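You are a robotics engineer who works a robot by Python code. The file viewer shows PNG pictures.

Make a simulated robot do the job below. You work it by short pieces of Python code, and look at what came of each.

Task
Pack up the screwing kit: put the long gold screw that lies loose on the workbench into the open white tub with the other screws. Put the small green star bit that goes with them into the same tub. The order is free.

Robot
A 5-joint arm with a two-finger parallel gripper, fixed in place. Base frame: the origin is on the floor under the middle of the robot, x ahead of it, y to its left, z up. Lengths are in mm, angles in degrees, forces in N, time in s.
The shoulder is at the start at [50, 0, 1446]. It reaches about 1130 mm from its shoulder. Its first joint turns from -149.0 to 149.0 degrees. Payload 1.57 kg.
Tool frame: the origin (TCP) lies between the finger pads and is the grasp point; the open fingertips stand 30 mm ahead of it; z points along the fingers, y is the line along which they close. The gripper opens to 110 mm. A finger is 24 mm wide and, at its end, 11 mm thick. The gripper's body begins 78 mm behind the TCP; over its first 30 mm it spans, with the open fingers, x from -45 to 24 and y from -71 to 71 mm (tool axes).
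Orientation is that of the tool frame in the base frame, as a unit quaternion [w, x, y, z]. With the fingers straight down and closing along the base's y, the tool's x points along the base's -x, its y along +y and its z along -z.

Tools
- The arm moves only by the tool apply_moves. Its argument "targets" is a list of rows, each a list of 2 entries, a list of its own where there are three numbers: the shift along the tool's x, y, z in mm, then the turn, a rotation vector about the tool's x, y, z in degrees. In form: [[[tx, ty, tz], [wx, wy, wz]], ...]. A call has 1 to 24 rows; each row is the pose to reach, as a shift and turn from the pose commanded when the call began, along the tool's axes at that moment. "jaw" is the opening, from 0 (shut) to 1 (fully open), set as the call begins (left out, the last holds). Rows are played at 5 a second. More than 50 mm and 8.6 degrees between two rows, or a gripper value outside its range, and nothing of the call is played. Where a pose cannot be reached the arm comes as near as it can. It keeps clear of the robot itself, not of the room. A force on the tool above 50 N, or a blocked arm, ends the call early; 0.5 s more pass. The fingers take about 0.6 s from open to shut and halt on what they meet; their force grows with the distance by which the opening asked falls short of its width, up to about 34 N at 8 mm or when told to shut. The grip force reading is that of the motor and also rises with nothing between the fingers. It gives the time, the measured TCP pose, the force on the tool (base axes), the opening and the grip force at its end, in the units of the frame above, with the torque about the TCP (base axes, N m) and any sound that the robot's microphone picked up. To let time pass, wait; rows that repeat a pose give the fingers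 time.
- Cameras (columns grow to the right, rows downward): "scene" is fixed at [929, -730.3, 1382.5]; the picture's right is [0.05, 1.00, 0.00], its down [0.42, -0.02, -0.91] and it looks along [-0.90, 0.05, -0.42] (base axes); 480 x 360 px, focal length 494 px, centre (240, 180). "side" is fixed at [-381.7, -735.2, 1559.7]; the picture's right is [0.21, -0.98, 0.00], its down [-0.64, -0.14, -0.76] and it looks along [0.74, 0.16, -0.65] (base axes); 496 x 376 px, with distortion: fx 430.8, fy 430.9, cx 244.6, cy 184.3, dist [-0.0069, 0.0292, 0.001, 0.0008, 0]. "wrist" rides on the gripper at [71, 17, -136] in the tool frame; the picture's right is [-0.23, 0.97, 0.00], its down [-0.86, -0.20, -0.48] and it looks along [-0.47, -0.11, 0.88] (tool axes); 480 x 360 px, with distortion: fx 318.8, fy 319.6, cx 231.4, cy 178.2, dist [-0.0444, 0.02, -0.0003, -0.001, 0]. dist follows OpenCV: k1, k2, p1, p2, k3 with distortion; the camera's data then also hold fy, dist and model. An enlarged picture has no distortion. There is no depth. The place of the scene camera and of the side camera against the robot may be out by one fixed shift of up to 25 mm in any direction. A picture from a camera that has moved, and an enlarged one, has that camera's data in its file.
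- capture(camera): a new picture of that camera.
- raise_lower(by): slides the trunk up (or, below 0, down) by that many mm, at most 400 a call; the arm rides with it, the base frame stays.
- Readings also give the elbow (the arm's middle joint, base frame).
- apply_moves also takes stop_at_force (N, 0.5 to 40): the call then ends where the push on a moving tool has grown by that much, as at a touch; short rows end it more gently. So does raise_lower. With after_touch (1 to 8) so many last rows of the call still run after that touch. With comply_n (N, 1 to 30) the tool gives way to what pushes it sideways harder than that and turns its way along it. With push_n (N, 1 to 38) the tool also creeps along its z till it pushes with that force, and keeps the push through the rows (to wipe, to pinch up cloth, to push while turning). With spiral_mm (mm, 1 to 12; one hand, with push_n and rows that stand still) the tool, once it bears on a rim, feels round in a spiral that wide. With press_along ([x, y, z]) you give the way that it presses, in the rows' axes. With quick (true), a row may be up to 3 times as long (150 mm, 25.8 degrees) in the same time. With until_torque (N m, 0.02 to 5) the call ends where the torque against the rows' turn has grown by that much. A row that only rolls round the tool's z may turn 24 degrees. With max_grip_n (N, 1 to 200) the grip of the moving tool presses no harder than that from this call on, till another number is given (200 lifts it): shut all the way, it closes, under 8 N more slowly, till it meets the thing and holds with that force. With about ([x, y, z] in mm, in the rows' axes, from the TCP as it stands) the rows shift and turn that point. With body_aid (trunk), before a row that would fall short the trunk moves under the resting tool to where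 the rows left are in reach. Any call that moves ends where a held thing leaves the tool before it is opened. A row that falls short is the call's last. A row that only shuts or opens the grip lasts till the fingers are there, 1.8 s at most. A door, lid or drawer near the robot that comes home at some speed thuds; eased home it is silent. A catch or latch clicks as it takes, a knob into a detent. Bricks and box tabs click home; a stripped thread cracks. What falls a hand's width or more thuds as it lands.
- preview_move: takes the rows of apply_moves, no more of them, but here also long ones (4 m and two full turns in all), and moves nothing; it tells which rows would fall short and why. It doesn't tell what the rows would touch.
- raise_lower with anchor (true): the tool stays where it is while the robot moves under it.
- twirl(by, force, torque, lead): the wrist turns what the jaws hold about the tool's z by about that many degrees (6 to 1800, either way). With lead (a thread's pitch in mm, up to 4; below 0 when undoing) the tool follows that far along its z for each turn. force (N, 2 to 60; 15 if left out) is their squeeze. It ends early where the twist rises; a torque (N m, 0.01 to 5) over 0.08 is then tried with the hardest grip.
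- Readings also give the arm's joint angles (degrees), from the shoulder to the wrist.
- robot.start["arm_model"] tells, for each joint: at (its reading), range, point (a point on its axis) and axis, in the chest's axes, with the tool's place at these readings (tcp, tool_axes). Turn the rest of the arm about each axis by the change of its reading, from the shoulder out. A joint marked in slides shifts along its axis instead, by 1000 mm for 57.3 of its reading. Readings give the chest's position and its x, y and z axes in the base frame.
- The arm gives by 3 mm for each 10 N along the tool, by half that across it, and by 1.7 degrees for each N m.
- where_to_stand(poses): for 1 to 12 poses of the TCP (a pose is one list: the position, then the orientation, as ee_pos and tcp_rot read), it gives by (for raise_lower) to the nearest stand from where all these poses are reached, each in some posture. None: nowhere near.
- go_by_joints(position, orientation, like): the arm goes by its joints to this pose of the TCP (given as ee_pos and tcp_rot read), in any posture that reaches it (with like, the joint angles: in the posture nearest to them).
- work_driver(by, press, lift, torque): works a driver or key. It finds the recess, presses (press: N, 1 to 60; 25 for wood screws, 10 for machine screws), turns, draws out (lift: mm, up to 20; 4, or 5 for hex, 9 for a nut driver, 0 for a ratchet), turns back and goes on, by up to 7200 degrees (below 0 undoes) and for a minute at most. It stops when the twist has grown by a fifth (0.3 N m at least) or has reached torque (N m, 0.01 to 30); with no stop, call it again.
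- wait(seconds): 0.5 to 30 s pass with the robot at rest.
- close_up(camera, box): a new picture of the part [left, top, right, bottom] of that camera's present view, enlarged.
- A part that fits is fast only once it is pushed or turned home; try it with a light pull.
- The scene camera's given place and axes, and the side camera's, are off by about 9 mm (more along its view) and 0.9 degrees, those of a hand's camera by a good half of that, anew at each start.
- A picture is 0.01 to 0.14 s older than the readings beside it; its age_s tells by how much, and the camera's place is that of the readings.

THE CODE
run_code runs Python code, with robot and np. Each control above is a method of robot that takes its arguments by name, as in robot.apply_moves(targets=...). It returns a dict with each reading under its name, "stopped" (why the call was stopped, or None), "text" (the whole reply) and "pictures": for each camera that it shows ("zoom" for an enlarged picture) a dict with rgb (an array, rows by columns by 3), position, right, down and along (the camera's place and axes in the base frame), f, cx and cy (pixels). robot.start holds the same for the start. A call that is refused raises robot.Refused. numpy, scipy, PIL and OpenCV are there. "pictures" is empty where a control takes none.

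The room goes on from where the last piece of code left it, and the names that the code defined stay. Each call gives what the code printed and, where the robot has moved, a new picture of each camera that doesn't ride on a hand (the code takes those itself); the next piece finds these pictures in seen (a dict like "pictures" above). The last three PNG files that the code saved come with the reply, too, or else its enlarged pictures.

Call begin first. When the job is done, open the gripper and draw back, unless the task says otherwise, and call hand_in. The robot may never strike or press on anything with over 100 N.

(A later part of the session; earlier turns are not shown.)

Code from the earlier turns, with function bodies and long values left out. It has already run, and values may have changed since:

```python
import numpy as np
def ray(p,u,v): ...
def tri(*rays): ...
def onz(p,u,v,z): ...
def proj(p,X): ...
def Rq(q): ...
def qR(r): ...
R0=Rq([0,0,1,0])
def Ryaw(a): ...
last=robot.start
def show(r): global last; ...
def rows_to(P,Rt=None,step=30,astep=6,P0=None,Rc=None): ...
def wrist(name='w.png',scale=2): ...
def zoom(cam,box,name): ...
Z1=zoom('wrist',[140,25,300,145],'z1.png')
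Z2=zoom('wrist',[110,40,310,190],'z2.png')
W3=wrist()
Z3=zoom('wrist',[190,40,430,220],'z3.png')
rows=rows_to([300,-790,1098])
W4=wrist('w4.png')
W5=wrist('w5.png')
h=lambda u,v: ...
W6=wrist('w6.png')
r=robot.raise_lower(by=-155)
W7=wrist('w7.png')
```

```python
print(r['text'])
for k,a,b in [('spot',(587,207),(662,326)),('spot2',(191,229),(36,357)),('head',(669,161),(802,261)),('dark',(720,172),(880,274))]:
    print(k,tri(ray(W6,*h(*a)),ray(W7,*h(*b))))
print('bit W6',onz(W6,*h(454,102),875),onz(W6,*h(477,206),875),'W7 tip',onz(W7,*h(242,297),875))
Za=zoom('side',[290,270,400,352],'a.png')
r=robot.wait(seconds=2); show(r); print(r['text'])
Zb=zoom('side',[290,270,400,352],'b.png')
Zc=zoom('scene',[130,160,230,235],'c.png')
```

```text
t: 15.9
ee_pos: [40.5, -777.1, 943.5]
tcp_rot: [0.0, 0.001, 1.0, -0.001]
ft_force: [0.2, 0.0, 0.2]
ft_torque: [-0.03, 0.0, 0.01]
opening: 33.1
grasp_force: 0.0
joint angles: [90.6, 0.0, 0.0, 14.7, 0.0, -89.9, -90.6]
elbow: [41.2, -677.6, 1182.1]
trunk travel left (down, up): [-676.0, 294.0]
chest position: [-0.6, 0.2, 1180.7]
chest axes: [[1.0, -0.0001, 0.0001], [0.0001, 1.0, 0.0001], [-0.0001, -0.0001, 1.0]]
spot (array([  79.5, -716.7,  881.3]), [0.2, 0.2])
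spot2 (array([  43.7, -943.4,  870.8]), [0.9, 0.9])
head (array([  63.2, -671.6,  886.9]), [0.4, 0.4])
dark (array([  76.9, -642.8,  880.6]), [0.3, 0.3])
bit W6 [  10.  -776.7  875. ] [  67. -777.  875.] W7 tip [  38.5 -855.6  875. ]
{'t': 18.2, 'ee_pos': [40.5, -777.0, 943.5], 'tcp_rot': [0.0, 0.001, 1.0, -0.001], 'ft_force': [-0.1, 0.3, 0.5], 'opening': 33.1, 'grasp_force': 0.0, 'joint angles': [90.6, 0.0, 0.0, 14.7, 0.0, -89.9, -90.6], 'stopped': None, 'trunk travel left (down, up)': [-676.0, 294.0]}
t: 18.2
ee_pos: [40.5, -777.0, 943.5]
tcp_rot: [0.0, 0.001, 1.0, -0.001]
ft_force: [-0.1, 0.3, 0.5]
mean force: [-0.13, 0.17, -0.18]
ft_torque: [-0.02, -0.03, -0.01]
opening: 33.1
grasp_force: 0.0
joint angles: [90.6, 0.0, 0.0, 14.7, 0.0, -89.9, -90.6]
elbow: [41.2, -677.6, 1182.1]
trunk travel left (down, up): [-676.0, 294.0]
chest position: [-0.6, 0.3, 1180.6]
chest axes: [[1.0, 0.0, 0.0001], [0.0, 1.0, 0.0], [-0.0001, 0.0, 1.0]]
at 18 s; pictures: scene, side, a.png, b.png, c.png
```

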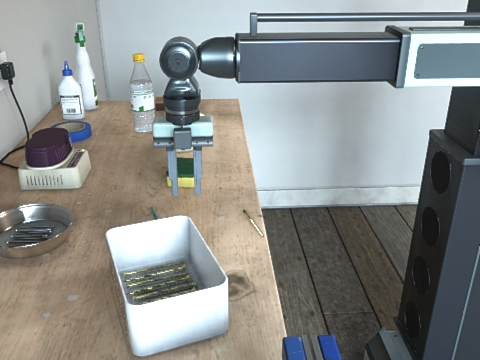

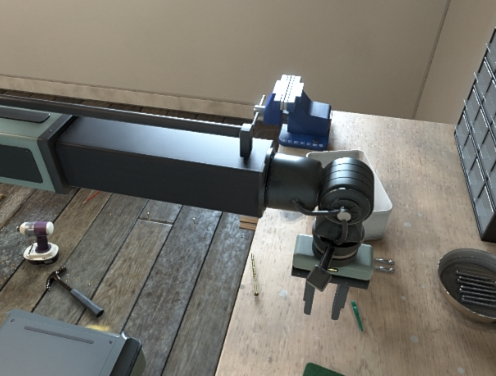

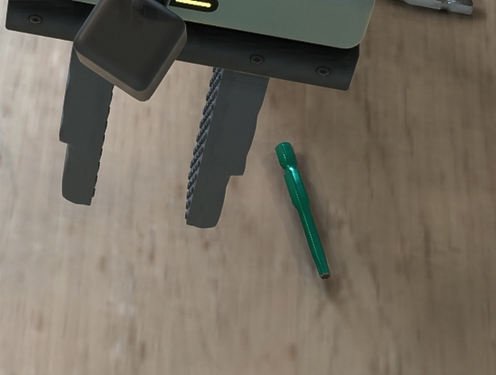

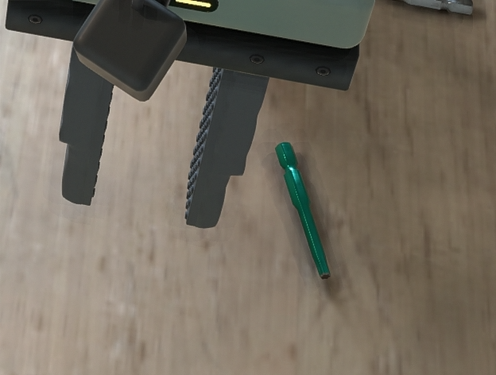

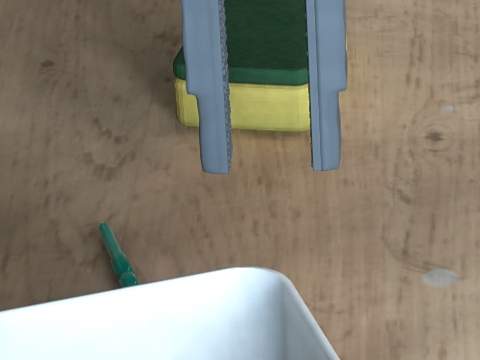

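```python
r=robot.raise_lower(by=-20); show(r)
r=robot.raise_lower(by=-32,stop_at_force=3); show(r); print(r['text'])
W8=wrist('w8.png')
```

```text
{'t': 19.2, 'ee_pos': [42.1, -777.3, 922.9], 'tcp_rot': [0.0, 0.001, 1.0, -0.001], 'ft_force': [0.0, 0.1, 0.2], 'opening': 33.1, 'grasp_force': 0.0, 'joint angles': [90.6, 0.0, 0.0, 14.7, 0.0, -89.9, -90.6], 'stopped': None, 'trunk travel left (down, up)': [-656.0, 314.0]}
{'t': 21.0, 'ee_pos': [41.0, -777.1, 909.3], 'tcp_rot': [0.0, 0.001, 1.0, 0.0], 'ft_force': [0.4, 2.0, 32.5], 'opening': 32.8, 'grasp_force': 0.1, 'joint angles': [90.6, 0.0, 0.0, 14.8, 0.0, -90.1, -90.6], 'stopped': 'the force on the tool changed by as much as was asked; the commanded pose is now the measured one', 'trunk travel left (down, up)': [-641.0, 329.0]}
t: 21.0
ee_pos: [41.0, -777.1, 909.3]
tcp_rot: [0.0, 0.001, 1.0, 0.0]
ft_force: [0.4, 2.0, 32.5]
ft_torque: [0.21, -0.01, 0.01]
opening: 32.8
grasp_force: 0.1
joint angles: [90.6, 0.0, 0.0, 14.8, 0.0, -90.1, -90.6]
elbow: [40.6, -678.7, 1146.6]
trunk travel left (down, up): [-641.0, 329.0]
chest position: [-0.2, 2.0, 1146.7]
chest axes: [[1.0, 0.0, 0.0002], [0.0, 1.0, -0.0024], [-0.0002, 0.0024, 1.0]]
stopped: the force on the tool changed by as much as was asked; the commanded pose is now the measured one
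at 21 s; pictures: scene, side, w8.png
```

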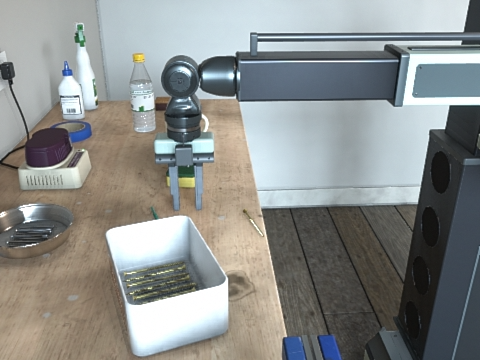

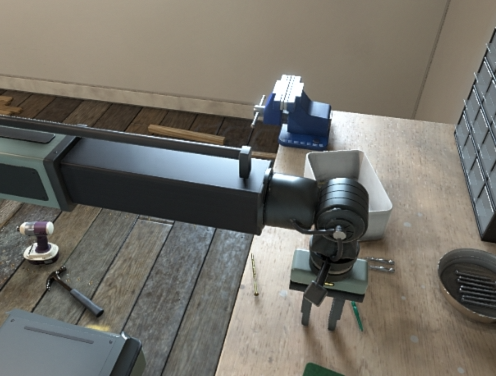

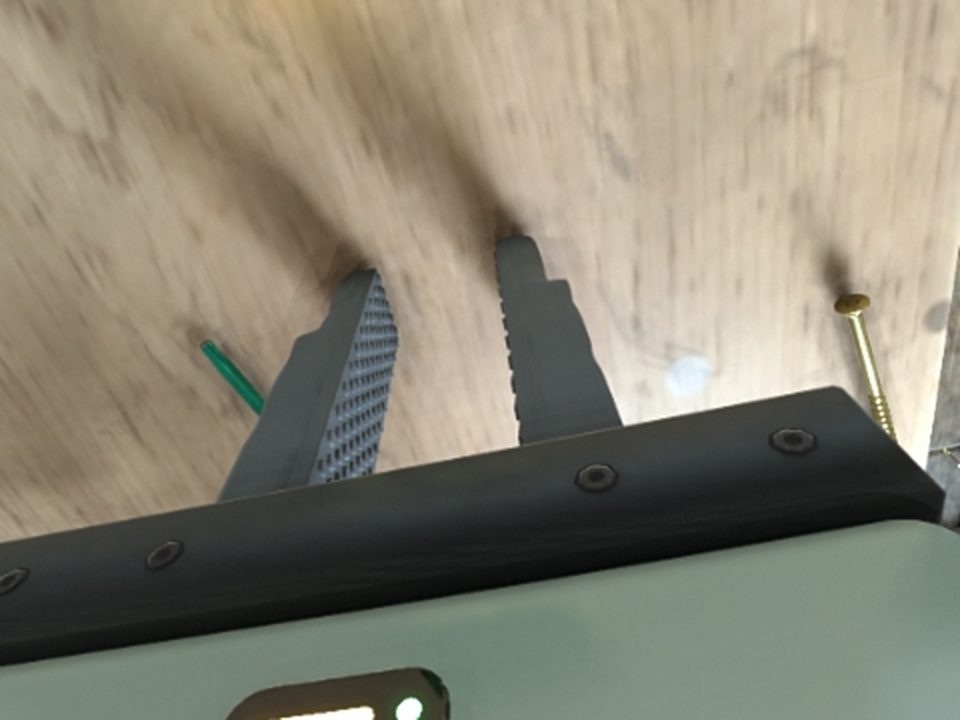

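```python
r=robot.raise_lower(by=45); show(r)
print(onz(W8,*h(207,345),883), onz(W8,*h(688,375),880), onz(W8,*h(852,303),885))
rows=rows_to([55,-838,last['ee_pos'][2]],Ryaw(20)); print(robot.preview_move(targets=rows)['text'])
r=robot.apply_moves(targets=rows); show(r)
W9=wrist('w9.png')
Z9=zoom('wrist',[150,80,310,200],'z9.png')
```

```text
{'t': 22.1, 'ee_pos': [41.0, -779.5, 951.6], 'tcp_rot': [0.0, 0.001, 1.0, -0.001], 'ft_force': [0.1, 0.1, -0.5], 'opening': 33.3, 'grasp_force': 0.0, 'joint angles': [90.6, 0.0, 0.0, 14.8, 0.0, -89.9, -90.6], 'stopped': None, 'trunk travel left (down, up)': [-686.0, 284.0]}
[  35.1 -850.4  883. ] [  78.7 -716.3  880. ] [  62.8 -671.5  885. ]
every row is in reach
{'t': 23.5, 'ee_pos': [54.6, -837.2, 953.5], 'tcp_rot': [0.0, -0.176, 0.984, 0.001], 'ft_force': [-0.4, 0.9, -0.1], 'opening': 33.3, 'grasp_force': 0.0, 'joint angles': [89.6, 0.0, 0.0, 18.2, -0.1, -90.1, -109.8], 'stopped': None, 'trunk travel left (down, up)': [-686.0, 284.0]}
at 23 s; pictures: scene, side, w9.png, z9.png
```

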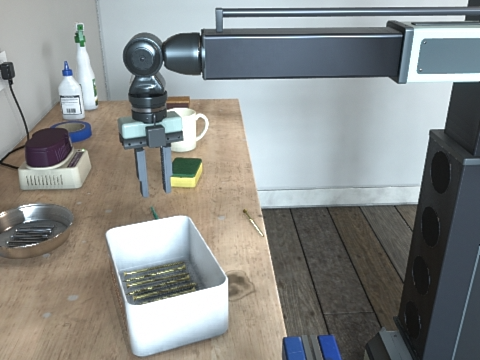

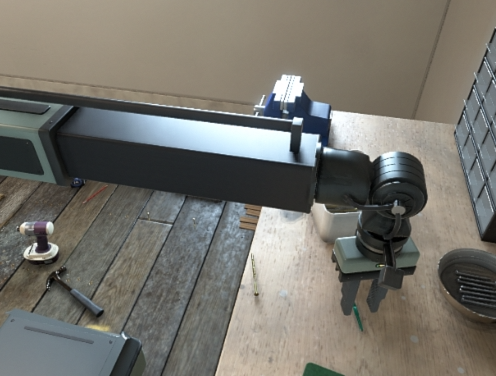

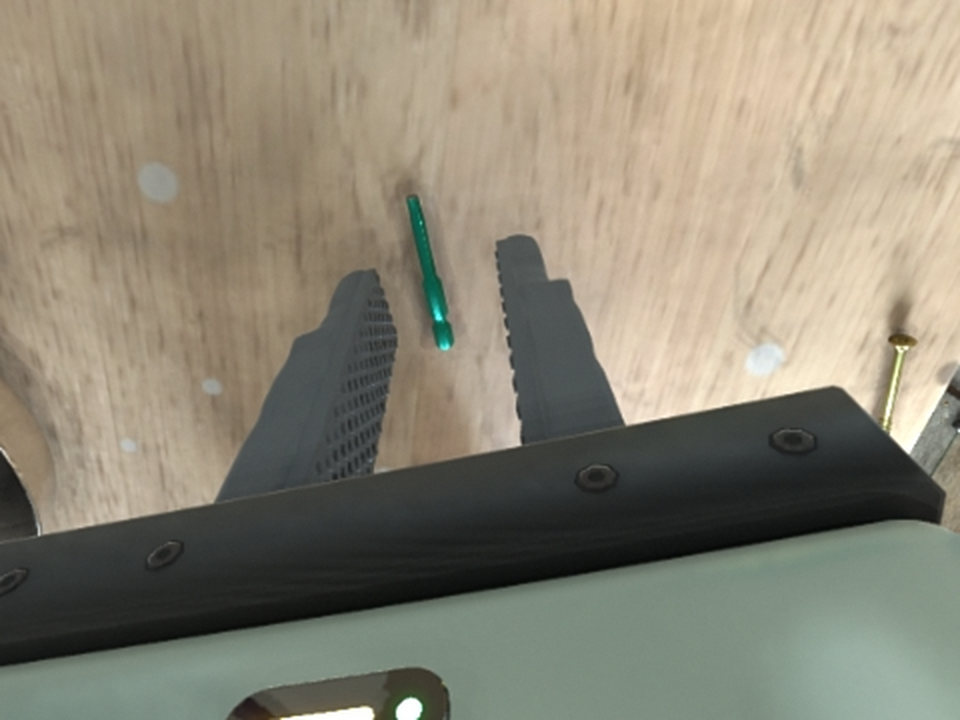

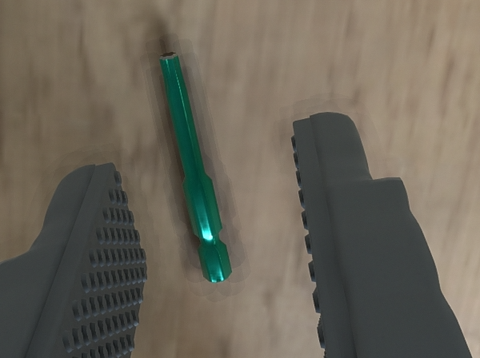

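```python
a=onz(Z9,169,56,883);b=onz(Z9,218,279,883.5);print(a,b,np.linalg.norm(b-a),np.degrees(np.arctan2(*(b-a)[[1,0]])))
Rc=Rq(last['tcp_rot']);P=np.array(last['ee_pos'])
for uv in [(113,164),(293,122),(146,265)]:
    print(Rc.inv().apply(onz(Z9,*uv,P[2]-30)-P))
for uv in [(247,298),(277,365),(634,210),(640,285)]:
    print('open',R0.inv().apply(onz(W3,*h(*uv),1057.9-30)-np.array([29.4,-773.4,1057.9])))
print(Rc.inv().apply(a-P),Rc.inv().apply(b-P))
print(onz(W9,*h(765,359),880), onz(W9,*h(902,342),885))
```

```text
[  37.  -855.8  883. ] [  89.5 -839.3  883.5] 55.03408035027023 17.447188423282203
[ 15.62780823 -21.26001873  29.95268291]
[15.83638331 12.50567515 30.01911146]
[ -5.67281805 -21.02924453  29.96064101]
open [ 15.1 -63.   30. ]
open [ -7.3 -62.5  30. ]
open [15.3 46.2 30. ]
open [-6.3 45.6 30. ]
[ 22.98103285 -11.48486549  70.46942595] [-31.98362554 -14.20518448  69.98342969]
[  81.7 -719.7  880. ] [  66.3 -674.7  885. ]
at 23 s; pictures: none, as the robot has not moved
```

```python
c=robot.capture(camera='wrist'); print([k for k in c]); print(c['text'])
r=robot.wait(seconds=0.5); show(r)
c=robot.capture(camera='wrist')['pictures']['wrist']
Rc=Rq(last['tcp_rot']);P=np.array(last['ee_pos'])
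for p in (W9,Z9,c): print(p['position'],Rc.inv().apply(p['position']-P),Rc.inv().apply(p['along']),Rc.inv().apply(p['right']))
print(W3['position'],Z3['position'],Z2['position'],Z1['position'])
```

```text
['stopped', 'text', 'taken', 'pictures']
taken
{'t': 24.0, 'ee_pos': [54.6, -837.1, 953.4], 'tcp_rot': [0.0, -0.175, 0.985, 0.002], 'ft_force': [-0.3, 0.3, -0.6], 'opening': 33.3, 'grasp_force': 0.0, 'joint angles': [89.6, 0.0, 0.0, 18.2, -0.1, -90.2, -109.7], 'stopped': None, 'trunk travel left (down, up)': [-686.0, 284.0]}
[ -17.2 -846.8 1087.5] [  70.65343417   16.15352769 -134.08689639] [-0.46483562 -0.10894238  0.87870326] [-0.22617956  0.97410781  0.00109291]
[ -17.2 -846.8 1087.5] [  70.65343417   16.15352769 -134.08689639] [-0.46483562 -0.10894238  0.87870326] [-0.22617956  0.97410781  0.00109291]
[ -17.3 -846.9 1087.4] [  70.78182992   16.09370018 -133.98722091] [-0.46550576 -0.10769617  0.87850864] [-0.22784609  0.97371944 -0.00130747]
[ -41.2 -760.6 1193.5] [ -41.2 -760.6 1193.5] [ -11.5 -672.6 1193.7] [ -11.6 -672.7 1342.8]
at 24 s; pictures: scene, side
```

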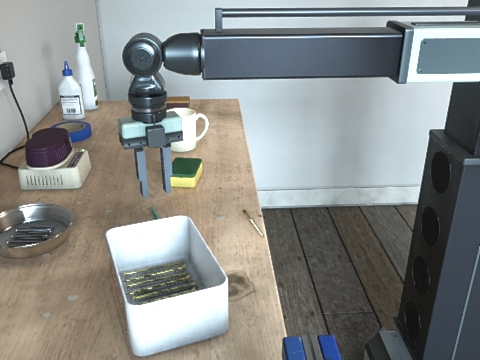

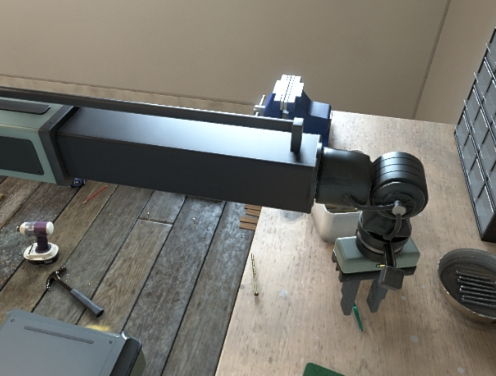

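```python
def settle():
    global last
    last=robot.wait(seconds=0.5); return last
def toolxy(p,u,v,z):
    Rc=Rq(last['tcp_rot']);P=np.array(last['ee_pos'])
    return (Rc.inv().apply(onz(p,u,v,z)-P)-np.array([4.5,-4.5,0])).round(1)
r=robot.apply_moves(targets=[[[-8,-4.4,0],[0,0,1.4]],[[-16,-8.8,0],[0,0,2.8]],[[-16,-8.8,0],[0,0,2.8]]]); show(r)
r=robot.raise_lower(by=-31); show(settle())
W10=wrist('w.png')
Z10=zoom('wrist',[150,80,310,200],'z.png')
```

```text
{'t': 24.7, 'ee_pos': [73.6, -840.0, 952.5], 'tcp_rot': [0.0, -0.151, 0.989, 0.003], 'ft_force': [0.0, 1.0, -1.0], 'opening': 33.3, 'grasp_force': 0.1, 'joint angles': [88.4, 0.0, 0.0, 18.4, -0.1, -90.3, -105.7], 'stopped': None, 'trunk travel left (down, up)': [-686.0, 284.0]}
{'t': 26.2, 'ee_pos': [72.0, -840.7, 920.0], 'tcp_rot': [0.0, -0.151, 0.988, 0.003], 'ft_force': [-0.1, -0.1, 0.0], 'opening': 33.3, 'grasp_force': 0.1, 'joint angles': [88.4, 0.0, 0.0, 18.4, -0.1, -90.3, -105.8], 'stopped': None, 'trunk travel left (down, up)': [-655.0, 315.0]}
at 26 s; pictures: scene, side, w.png, z.png
```

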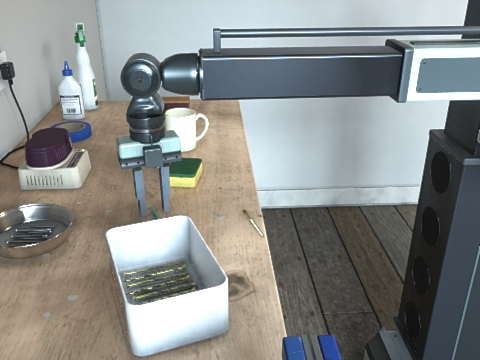

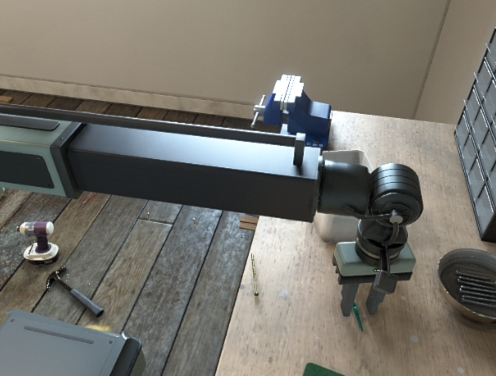

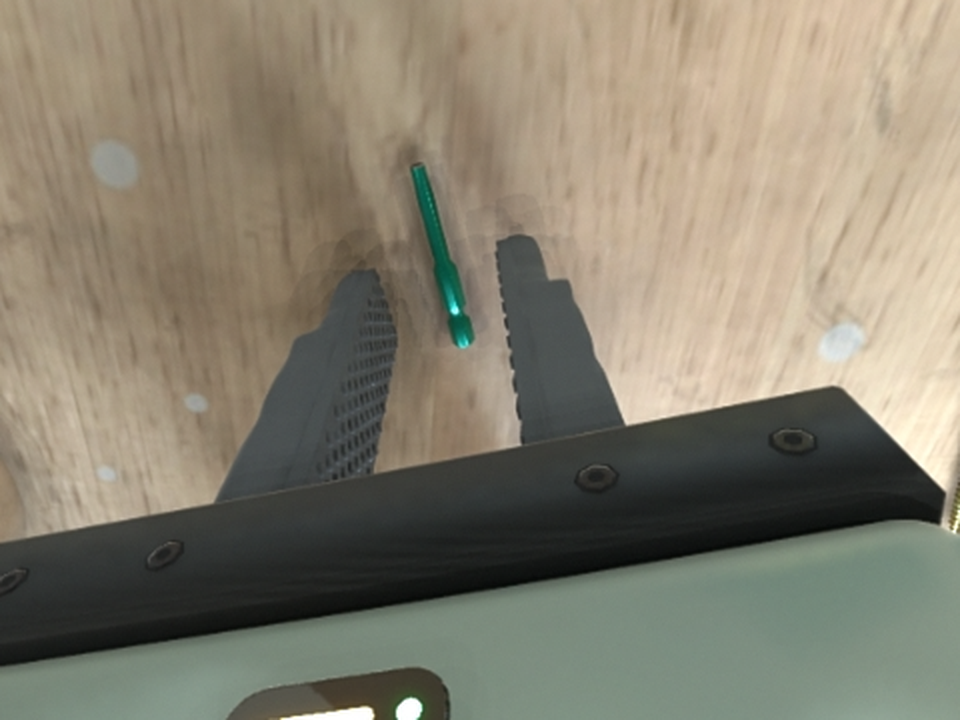

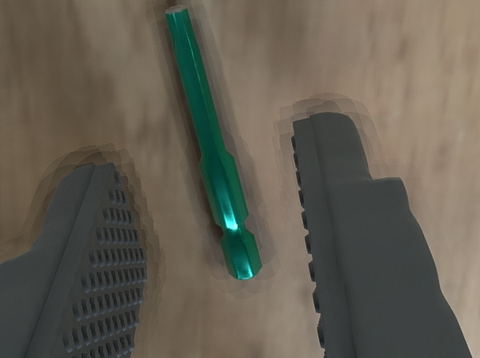

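```python
print(toolxy(Z10,176,11,883),toolxy(Z10,246,274,883.5))
r=robot.raise_lower(by=-6,stop_at_force=3); show(settle())
dz=910.7-last['ee_pos'][2]; print(dz)
try:
    r=robot.raise_lower(by=dz,stop_at_force=3); print(r['stopped'])
except robot.Refused as e: print(e)
show(settle())
Z11=zoom('wrist',[150,80,310,200],'z.png')
```

```text
[32.4  0.3 36.9] [-21.7   0.7  36.5]
{'t': 27.8, 'ee_pos': [73.5, -840.7, 916.4], 'tcp_rot': [0.0, -0.151, 0.988, 0.003], 'ft_force': [0.2, -0.5, 0.9], 'opening': 33.3, 'grasp_force': 0.1, 'joint angles': [88.4, 0.0, 0.0, 18.4, 0.0, -90.3, -105.8], 'stopped': None, 'trunk travel left (down, up)': [-649.0, 321.0]}
-5.699999999999932
the force on the tool changed by as much as was asked; the commanded pose is now the measured one
{'t': 29.7, 'ee_pos': [74.0, -840.4, 910.2], 'tcp_rot': [0.0, -0.152, 0.988, 0.0], 'ft_force': [0.5, -0.5, 6.6], 'opening': 33.3, 'grasp_force': 0.4, 'joint angles': [88.4, 0.0, 0.0, 18.4, 0.0, -90.0, -105.8], 'stopped': None, 'trunk travel left (down, up)': [-643.0, 327.0]}
at 30 s; pictures: scene, side, z.png
```

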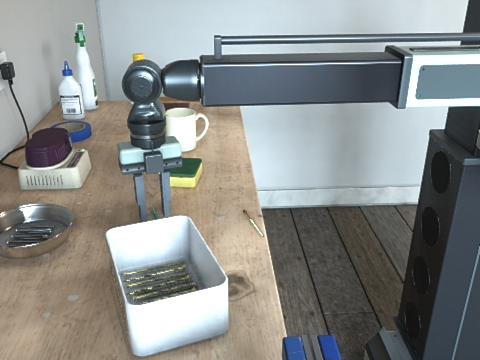

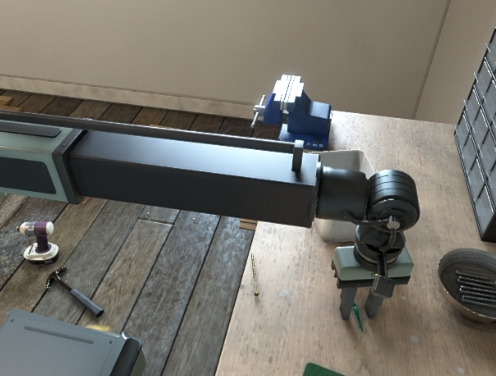

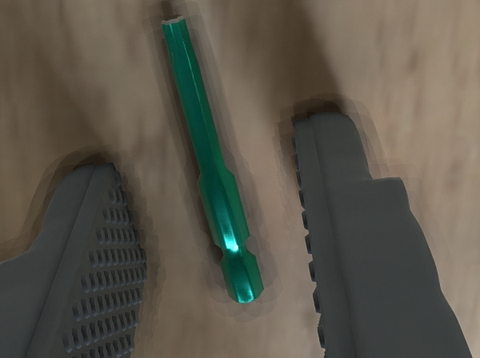

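```python
r=robot.raise_lower(by=1.2); show(settle())
still=[[[0,0,0],[0,0,0]]]
r=robot.apply_moves(targets=still*6,jaw=0.0,max_grip_n=18); show(r); print(r['text'])
Z12=zoom('wrist',[150,80,310,200],'z.png')
```

```text
{'t': 30.7, 'ee_pos': [73.2, -840.2, 911.0], 'tcp_rot': [-0.001, -0.151, 0.989, 0.003], 'ft_force': [0.0, 0.5, 0.6], 'opening': 33.3, 'grasp_force': 0.1, 'joint angles': [88.4, 0.0, 0.0, 18.4, 0.0, -90.3, -105.8], 'stopped': None, 'trunk travel left (down, up)': [-644.0, 326.0]}
{'t': 33.2, 'ee_pos': [73.2, -840.3, 911.3], 'tcp_rot': [-0.001, -0.151, 0.989, 0.003], 'ft_force': [-0.4, 0.3, 0.6], 'opening': 6.0, 'grasp_force': 17.8, 'joint angles': [88.4, 0.0, 0.0, 18.4, 0.0, -90.3, -105.8], 'stopped': None, 'trunk travel left (down, up)': [-644.0, 326.0]}
t: 33.2
ee_pos: [73.2, -840.3, 911.3]
tcp_rot: [-0.001, -0.151, 0.989, 0.003]
ft_force: [-0.4, 0.3, 0.6]
mean force: [0.01, 0.0, 0.02]
ft_torque: [0.02, -0.02, -0.01]
opening: 6.0
grasp_force: 17.8
joint angles: [88.4, 0.0, 0.0, 18.4, 0.0, -90.3, -105.8]
elbow: [69.1, -740.2, 1149.5]
joints allow a turn about the tool's z of: [270.0, -60.0]
trunk travel left (down, up): [-644.0, 326.0]
chest position: [-0.5, -0.3, 1149.1]
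chest axes: [[1.0, 0.0, 0.0001], [0.0, 1.0, 0.0001], [-0.0001, -0.0001, 1.0]]
at 33 s; pictures: scene, side, z.png
```

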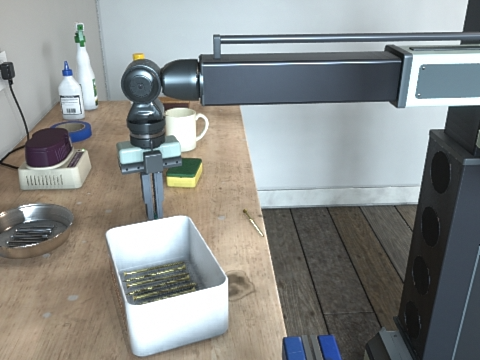

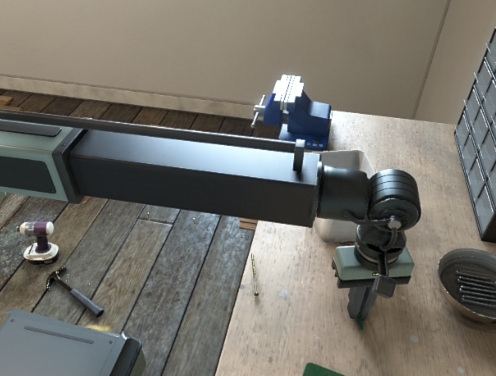

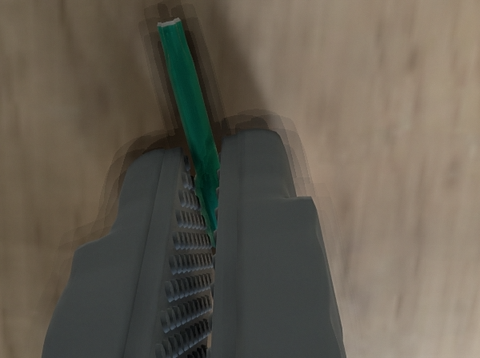

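```python
r=robot.raise_lower(by=20); show(r)
r=robot.raise_lower(by=110); show(settle())
Z13=zoom('wrist',[150,80,310,200],'z.png')
Zs=zoom('scene',[110,100,230,190],'s.png')
```

```text
{'t': 34.1, 'ee_pos': [73.3, -840.4, 931.5], 'tcp_rot': [0.0, -0.151, 0.989, 0.003], 'ft_force': [-0.5, -1.4, -0.6], 'opening': 6.0, 'grasp_force': 18.2, 'joint angles': [88.4, 0.0, 0.0, 18.4, 0.0, -90.3, -105.8], 'stopped': None, 'trunk travel left (down, up)': [-664.0, 306.0]}
{'t': 36.4, 'ee_pos': [73.0, -840.8, 1040.6], 'tcp_rot': [0.0, -0.151, 0.989, 0.003], 'ft_force': [-0.3, 1.0, 0.6], 'opening': 6.0, 'grasp_force': 17.7, 'joint angles': [88.4, 0.0, 0.0, 18.5, 0.0, -90.3, -105.8], 'stopped': None, 'trunk travel left (down, up)': [-774.0, 196.0]}
at 36 s; pictures: scene, side, z.png, s.png
```

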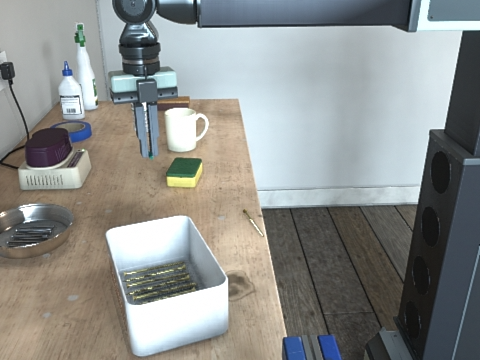

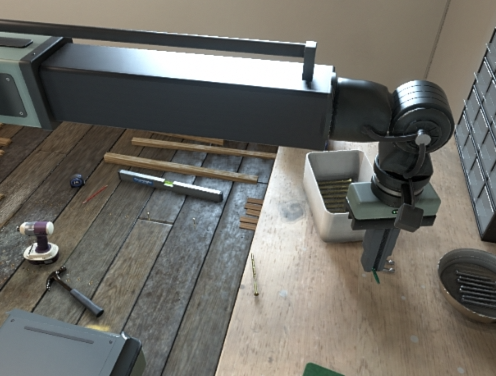

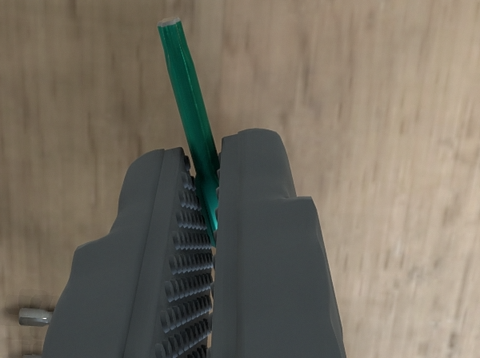

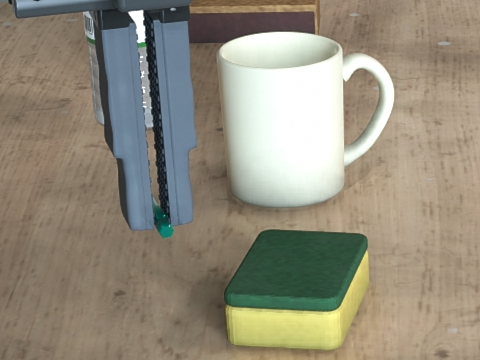

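```python
rows=rows_to([337,-811,last['ee_pos'][2]],Ryaw(18),step=20); print(robot.preview_move(targets=rows)['text'])
r=robot.apply_moves(targets=rows); show(r); show(settle())
W14=wrist('w.png')
```

```text
every row is in reach
{'t': 39.6, 'ee_pos': [337.2, -810.9, 1040.1], 'tcp_rot': [0.0, -0.155, 0.988, -0.002], 'ft_force': [0.7, 0.2, -0.8], 'opening': 6.0, 'grasp_force': 18.1, 'joint angles': [70.5, 0.0, 0.0, 19.4, 0.0, -89.7, -88.4], 'stopped': None, 'trunk travel left (down, up)': [-774.0, 196.0]}
{'t': 40.1, 'ee_pos': [337.2, -810.9, 1040.0], 'tcp_rot': [0.001, -0.155, 0.988, -0.002], 'ft_force': [-0.3, 0.3, 0.4], 'opening': 6.0, 'grasp_force': 18.4, 'joint angles': [70.5, 0.0, 0.0, 19.4, 0.1, -89.7, -88.4], 'stopped': None, 'trunk travel left (down, up)': [-774.0, 196.0]}
at 40 s; pictures: scene, side, w.png
```

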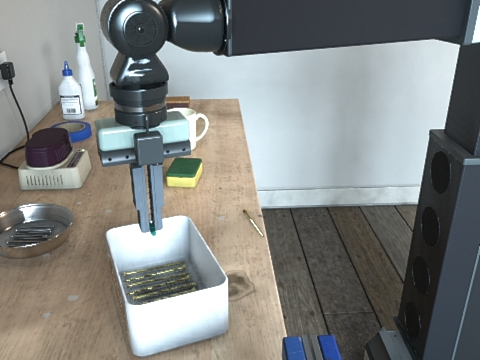

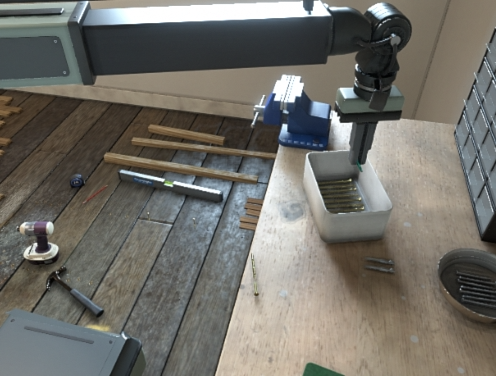

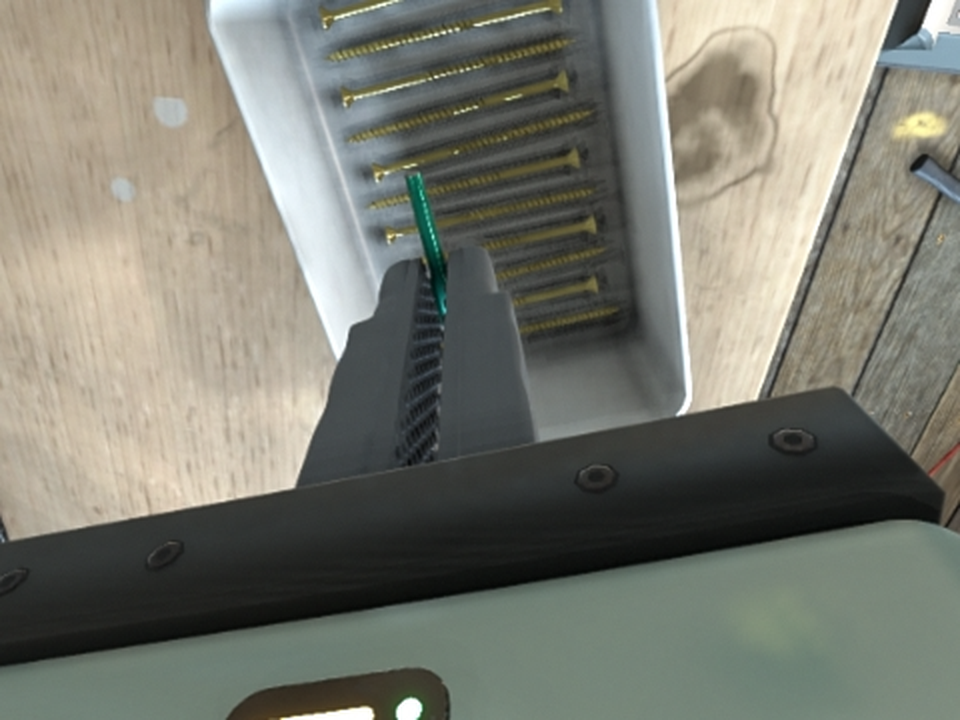

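```python
for k,a,b in [('head3',(326,197),(346,97)),('head1',(294,145),(326,17)),('spot',(207,245),(171,111)),('rimcorner',(654,362),(689,405)),('head8',(548,231),(591,227))]:
    print(k,tri(ray(W4,*h(*a)),ray(W14,*h(*b))))
print('rim',[toolxy(W14,*h(*a),968) for a in [(211,25),(330,350),(660,20),(688,390),(560,436)]])
print('screws',[toolxy(W14,*h(*a),886) for a in [(326,17),(572,42),(389,236),(620,310)]])
r=robot.raise_lower(by=-70); show(r)
r=robot.raise_lower(by=-32,stop_at_force=3); show(settle())
W15=wrist('w.png')
```

```text
head3 (array([ 301.8, -865.8,  882.7]), [0.9, 0.9])
head1 (array([ 271.8, -875. ,  877.4]), [0.7, 0.7])
spot (array([ 318.2, -954.8,  855.2]), [0.8, 0.8])
rimcorner (array([ 396.1, -716. ,  963.8]), [0.7, 0.7])
head8 (array([ 350.1, -749.8,  880.9]), [1.3, 1.3])
rim [array([ 79.6, -51.8,  72.1]), array([-31.1, -52.5,  72.3]), array([50.9, 76.5, 71.6]), array([-78.6,  76.1,  71.8]), array([-88.9,  24.6,  72. ])]
screws [array([ 76.7, -33.8, 154.1]), array([ 44.9,  61.9, 153.7]), array([-17.7, -34.7, 154.2]), array([-80.3,  67.1, 153.8])]
{'t': 41.5, 'ee_pos': [338.2, -812.1, 972.0], 'tcp_rot': [0.001, -0.155, 0.988, -0.002], 'ft_force': [-0.8, 1.1, 0.3], 'opening': 6.0, 'grasp_force': 18.3, 'joint angles': [70.5, 0.0, 0.0, 19.4, 0.1, -89.7, -88.4], 'stopped': None, 'trunk travel left (down, up)': [-704.0, 266.0]}
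{'t': 44.5, 'ee_pos': [337.0, -810.7, 939.7], 'tcp_rot': [0.001, -0.155, 0.988, -0.002], 'ft_force': [-0.6, -0.2, -0.2], 'opening': 6.0, 'grasp_force': 18.5, 'joint angles': [70.5, 0.0, 0.0, 19.4, 0.1, -89.7, -88.4], 'stopped': None, 'trunk travel left (down, up)': [-672.0, 298.0]}
at 44 s; pictures: scene, side, w.png
```

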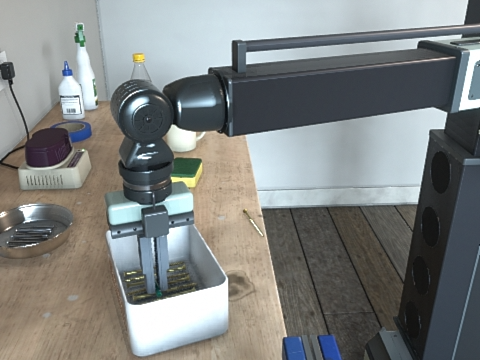

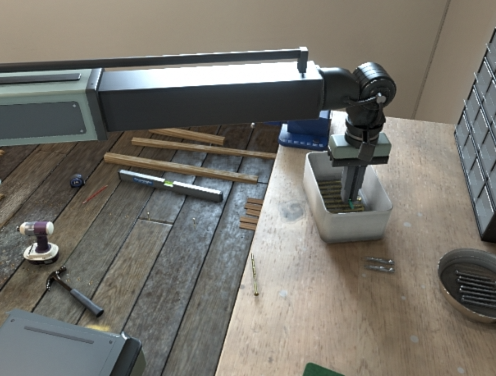

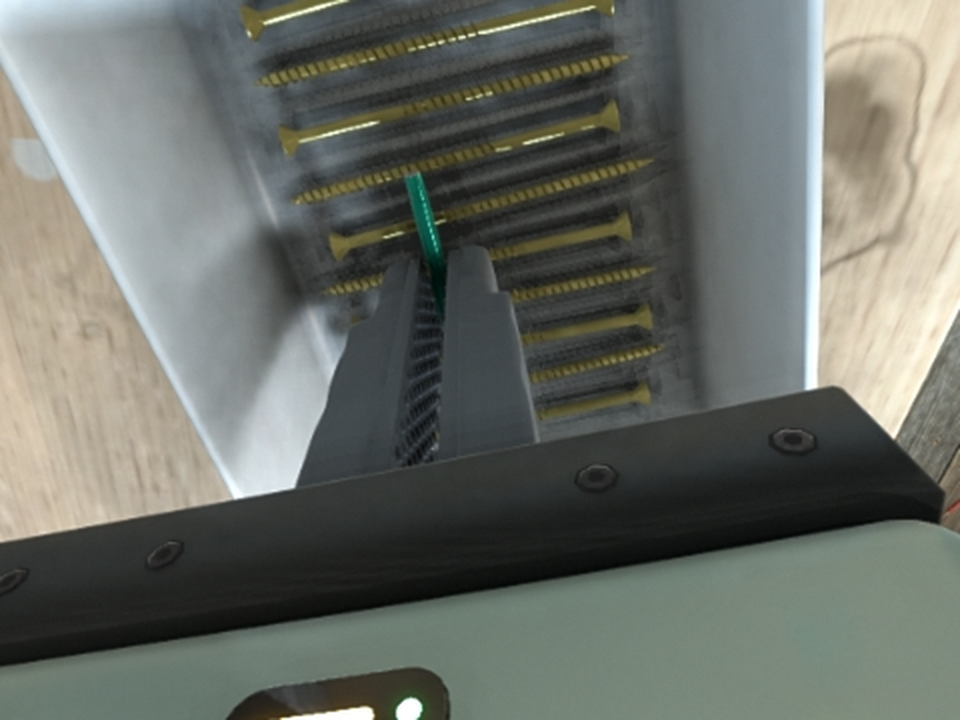

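```python
r=robot.raise_lower(by=-12,stop_at_force=2); show(settle())
for i in range(6):
    r=robot.raise_lower(by=-2,stop_at_force=2); s=r['stopped']; settle()
    print(last['ee_pos'],last['mean force'],last['opening'],s)
    if s or last['mean force'][2]>1.0: break
W16=wrist('w.png')
```

```text
{'t': 46.2, 'ee_pos': [337.8, -810.9, 927.9], 'tcp_rot': [0.001, -0.155, 0.988, -0.002], 'ft_force': [-0.1, 0.0, -0.7], 'opening': 6.0, 'grasp_force': 17.7, 'joint angles': [70.5, 0.0, 0.0, 19.4, 0.1, -89.7, -88.4], 'stopped': None, 'trunk travel left (down, up)': [-660.0, 310.0]}
[337.6, -811.0, 925.9] [0.02, 0.0, -0.42] 6.0 None
[337.7, -809.0, 923.2] [0.0, 0.09, -0.2] 6.0 None
[336.9, -811.0, 921.3] [0.13, -0.05, -0.31] 6.0 None
[336.8, -811.0, 920.8] [-0.04, 0.19, -0.57] 6.0 the force on the tool changed by as much as was asked; the commanded pose is now the measured one
at 51 s; pictures: scene, side, w.png
```

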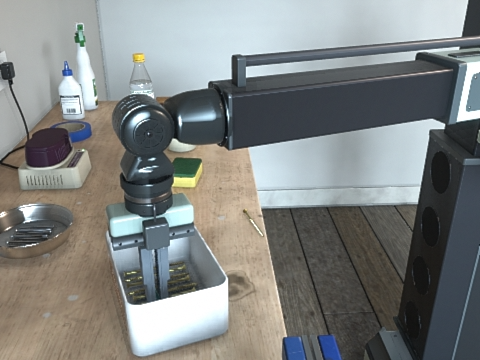

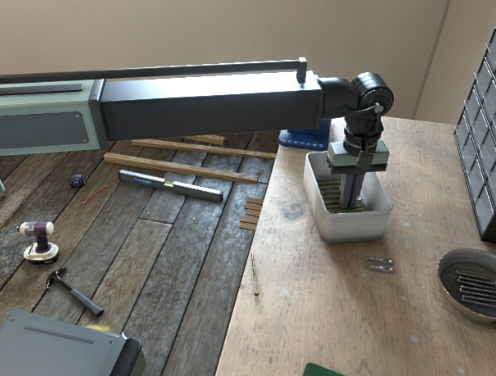

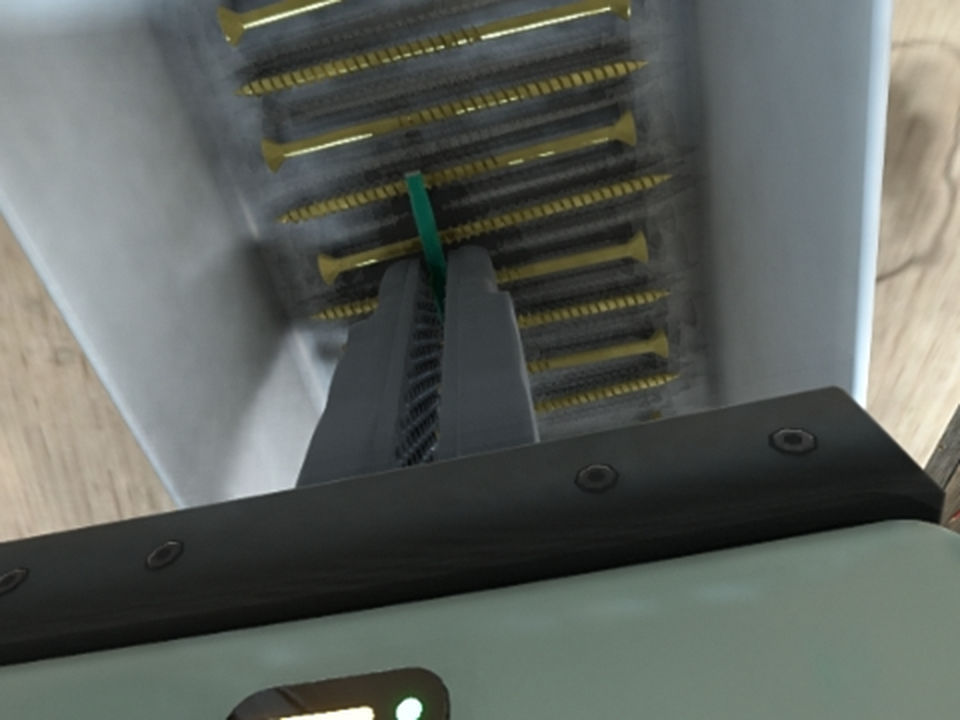

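```python
r=robot.apply_moves(targets=still*5,jaw=0.18); show(r); print(r['text'])
r=robot.raise_lower(by=25); show(r)
Wa=wrist('a.png')
r=robot.raise_lower(by=95); show(settle())
W17=wrist('w.png')
```

```text
{'t': 52.7, 'ee_pos': [336.8, -811.0, 920.8], 'tcp_rot': [0.001, -0.155, 0.988, -0.002], 'ft_force': [-0.3, -0.1, -0.2], 'opening': 20.4, 'grasp_force': 0.0, 'joint angles': [70.5, 0.0, 0.0, 19.4, 0.1, -89.7, -88.4], 'stopped': None, 'trunk travel left (down, up)': [-654.0, 316.0]}
t: 52.7
ee_pos: [336.8, -811.0, 920.8]
tcp_rot: [0.001, -0.155, 0.988, -0.002]
ft_force: [-0.3, -0.1, -0.2]
mean force: [0.09, -0.06, -0.11]
ft_torque: [-0.02, 0.0, 0.01]
opening: 20.4
grasp_force: 0.0
joint angles: [70.5, 0.0, 0.0, 19.4, 0.1, -89.7, -88.4]
elbow: [301.7, -715.0, 1159.7]
joints allow a turn about the tool's z of: [260.0, -80.0]
trunk travel left (down, up): [-654.0, 316.0]
chest position: [1.2, 0.4, 1159.2]
chest axes: [[1.0, 0.0, 0.0], [0.0, 1.0, 0.0], [0.0, 0.0, 1.0]]
{'t': 53.5, 'ee_pos': [336.9, -810.5, 946.3], 'tcp_rot': [0.001, -0.155, 0.988, -0.002], 'ft_force': [0.1, 0.0, 0.6], 'opening': 20.4, 'grasp_force': 0.1, 'joint angles': [70.5, 0.0, 0.0, 19.4, 0.1, -89.7, -88.4], 'stopped': None, 'trunk travel left (down, up)': [-679.0, 291.0]}
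{'t': 55.6, 'ee_pos': [336.3, -811.1, 1041.2], 'tcp_rot': [0.001, -0.155, 0.988, -0.002], 'ft_force': [-0.3, 0.5, 0.2], 'opening': 20.4, 'grasp_force': 0.0, 'joint angles': [70.5, 0.0, 0.0, 19.4, 0.1, -89.7, -88.4], 'stopped': None, 'trunk travel left (down, up)': [-774.0, 196.0]}
at 56 s; pictures: scene, side, a.png, w.png
```

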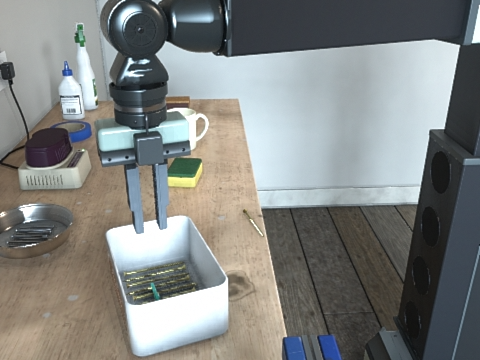

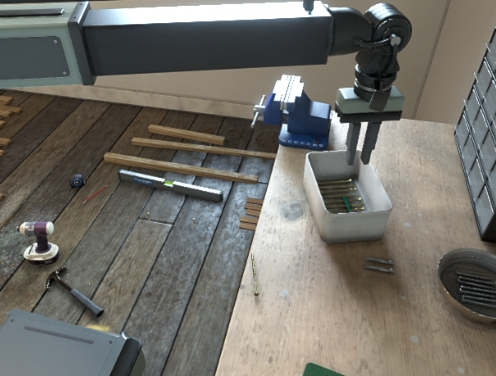

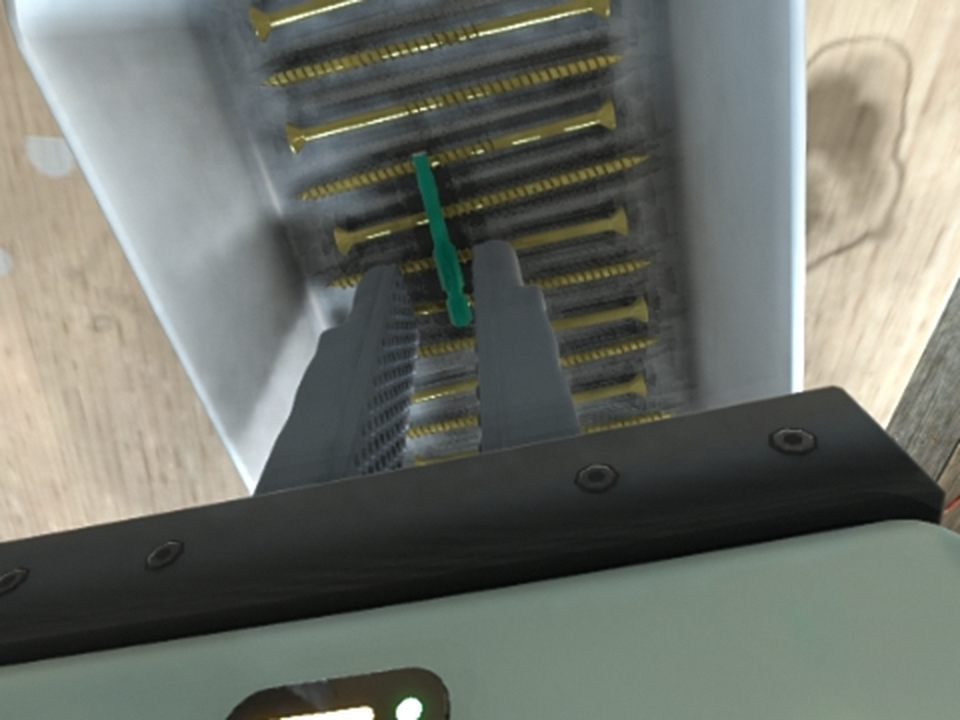

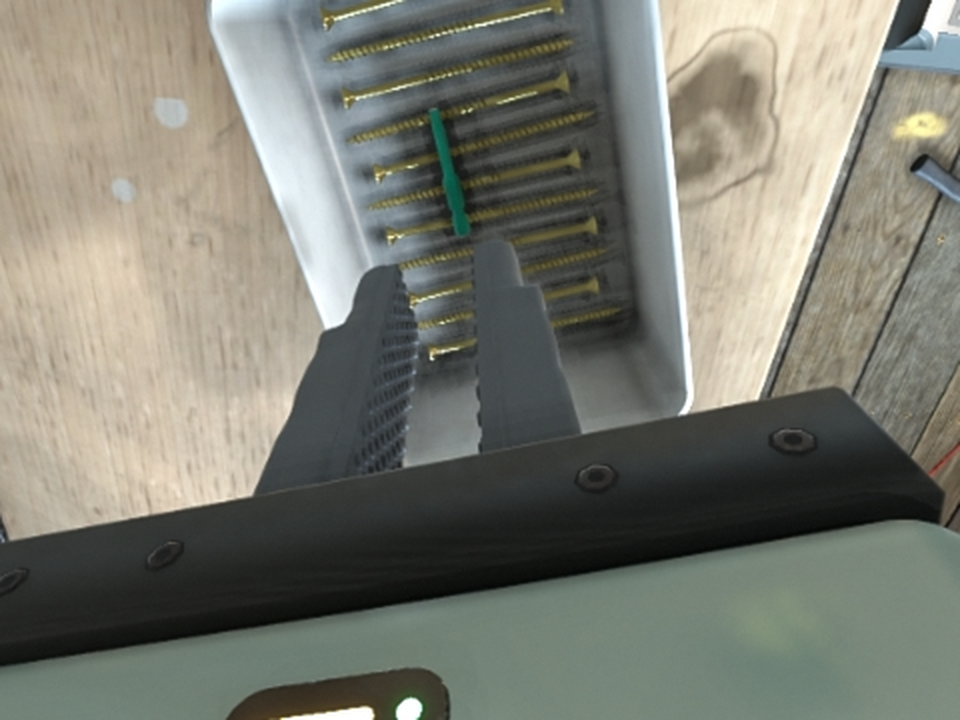

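```python
rows=rows_to([108,-655,last['ee_pos'][2]],Ryaw(17),step=25); print(robot.preview_move(targets=rows)['text'])
r=robot.apply_moves(targets=rows,jaw=0.28); show(r); settle()
W18=wrist('a.png')
r=robot.raise_lower(by=-87); show(settle())
W19=wrist('w.png')
Z19=zoom('wrist',[130,60,330,210],'z.png')
```

```text
every row is in reach
{'t': 58.6, 'ee_pos': [108.8, -657.6, 1040.2], 'tcp_rot': [0.001, -0.148, 0.989, 0.001], 'ft_force': [1.3, -0.2, 0.5], 'opening': 31.1, 'grasp_force': 0.1, 'joint angles': [84.9, 0.0, 0.0, 8.0, 0.0, -90.1, -101.9], 'stopped': None, 'trunk travel left (down, up)': [-774.0, 196.0]}
{'t': 61.1, 'ee_pos': [109.8, -657.4, 954.2], 'tcp_rot': [-0.001, -0.149, 0.989, 0.002], 'ft_force': [-0.2, 1.0, 0.1], 'opening': 31.1, 'grasp_force': 0.0, 'joint angles': [84.8, 0.0, 0.0, 8.0, 0.0, -90.1, -101.8], 'stopped': None, 'trunk travel left (down, up)': [-687.0, 283.0]}
at 61 s; pictures: scene, side, a.png, w.png, z.png
```

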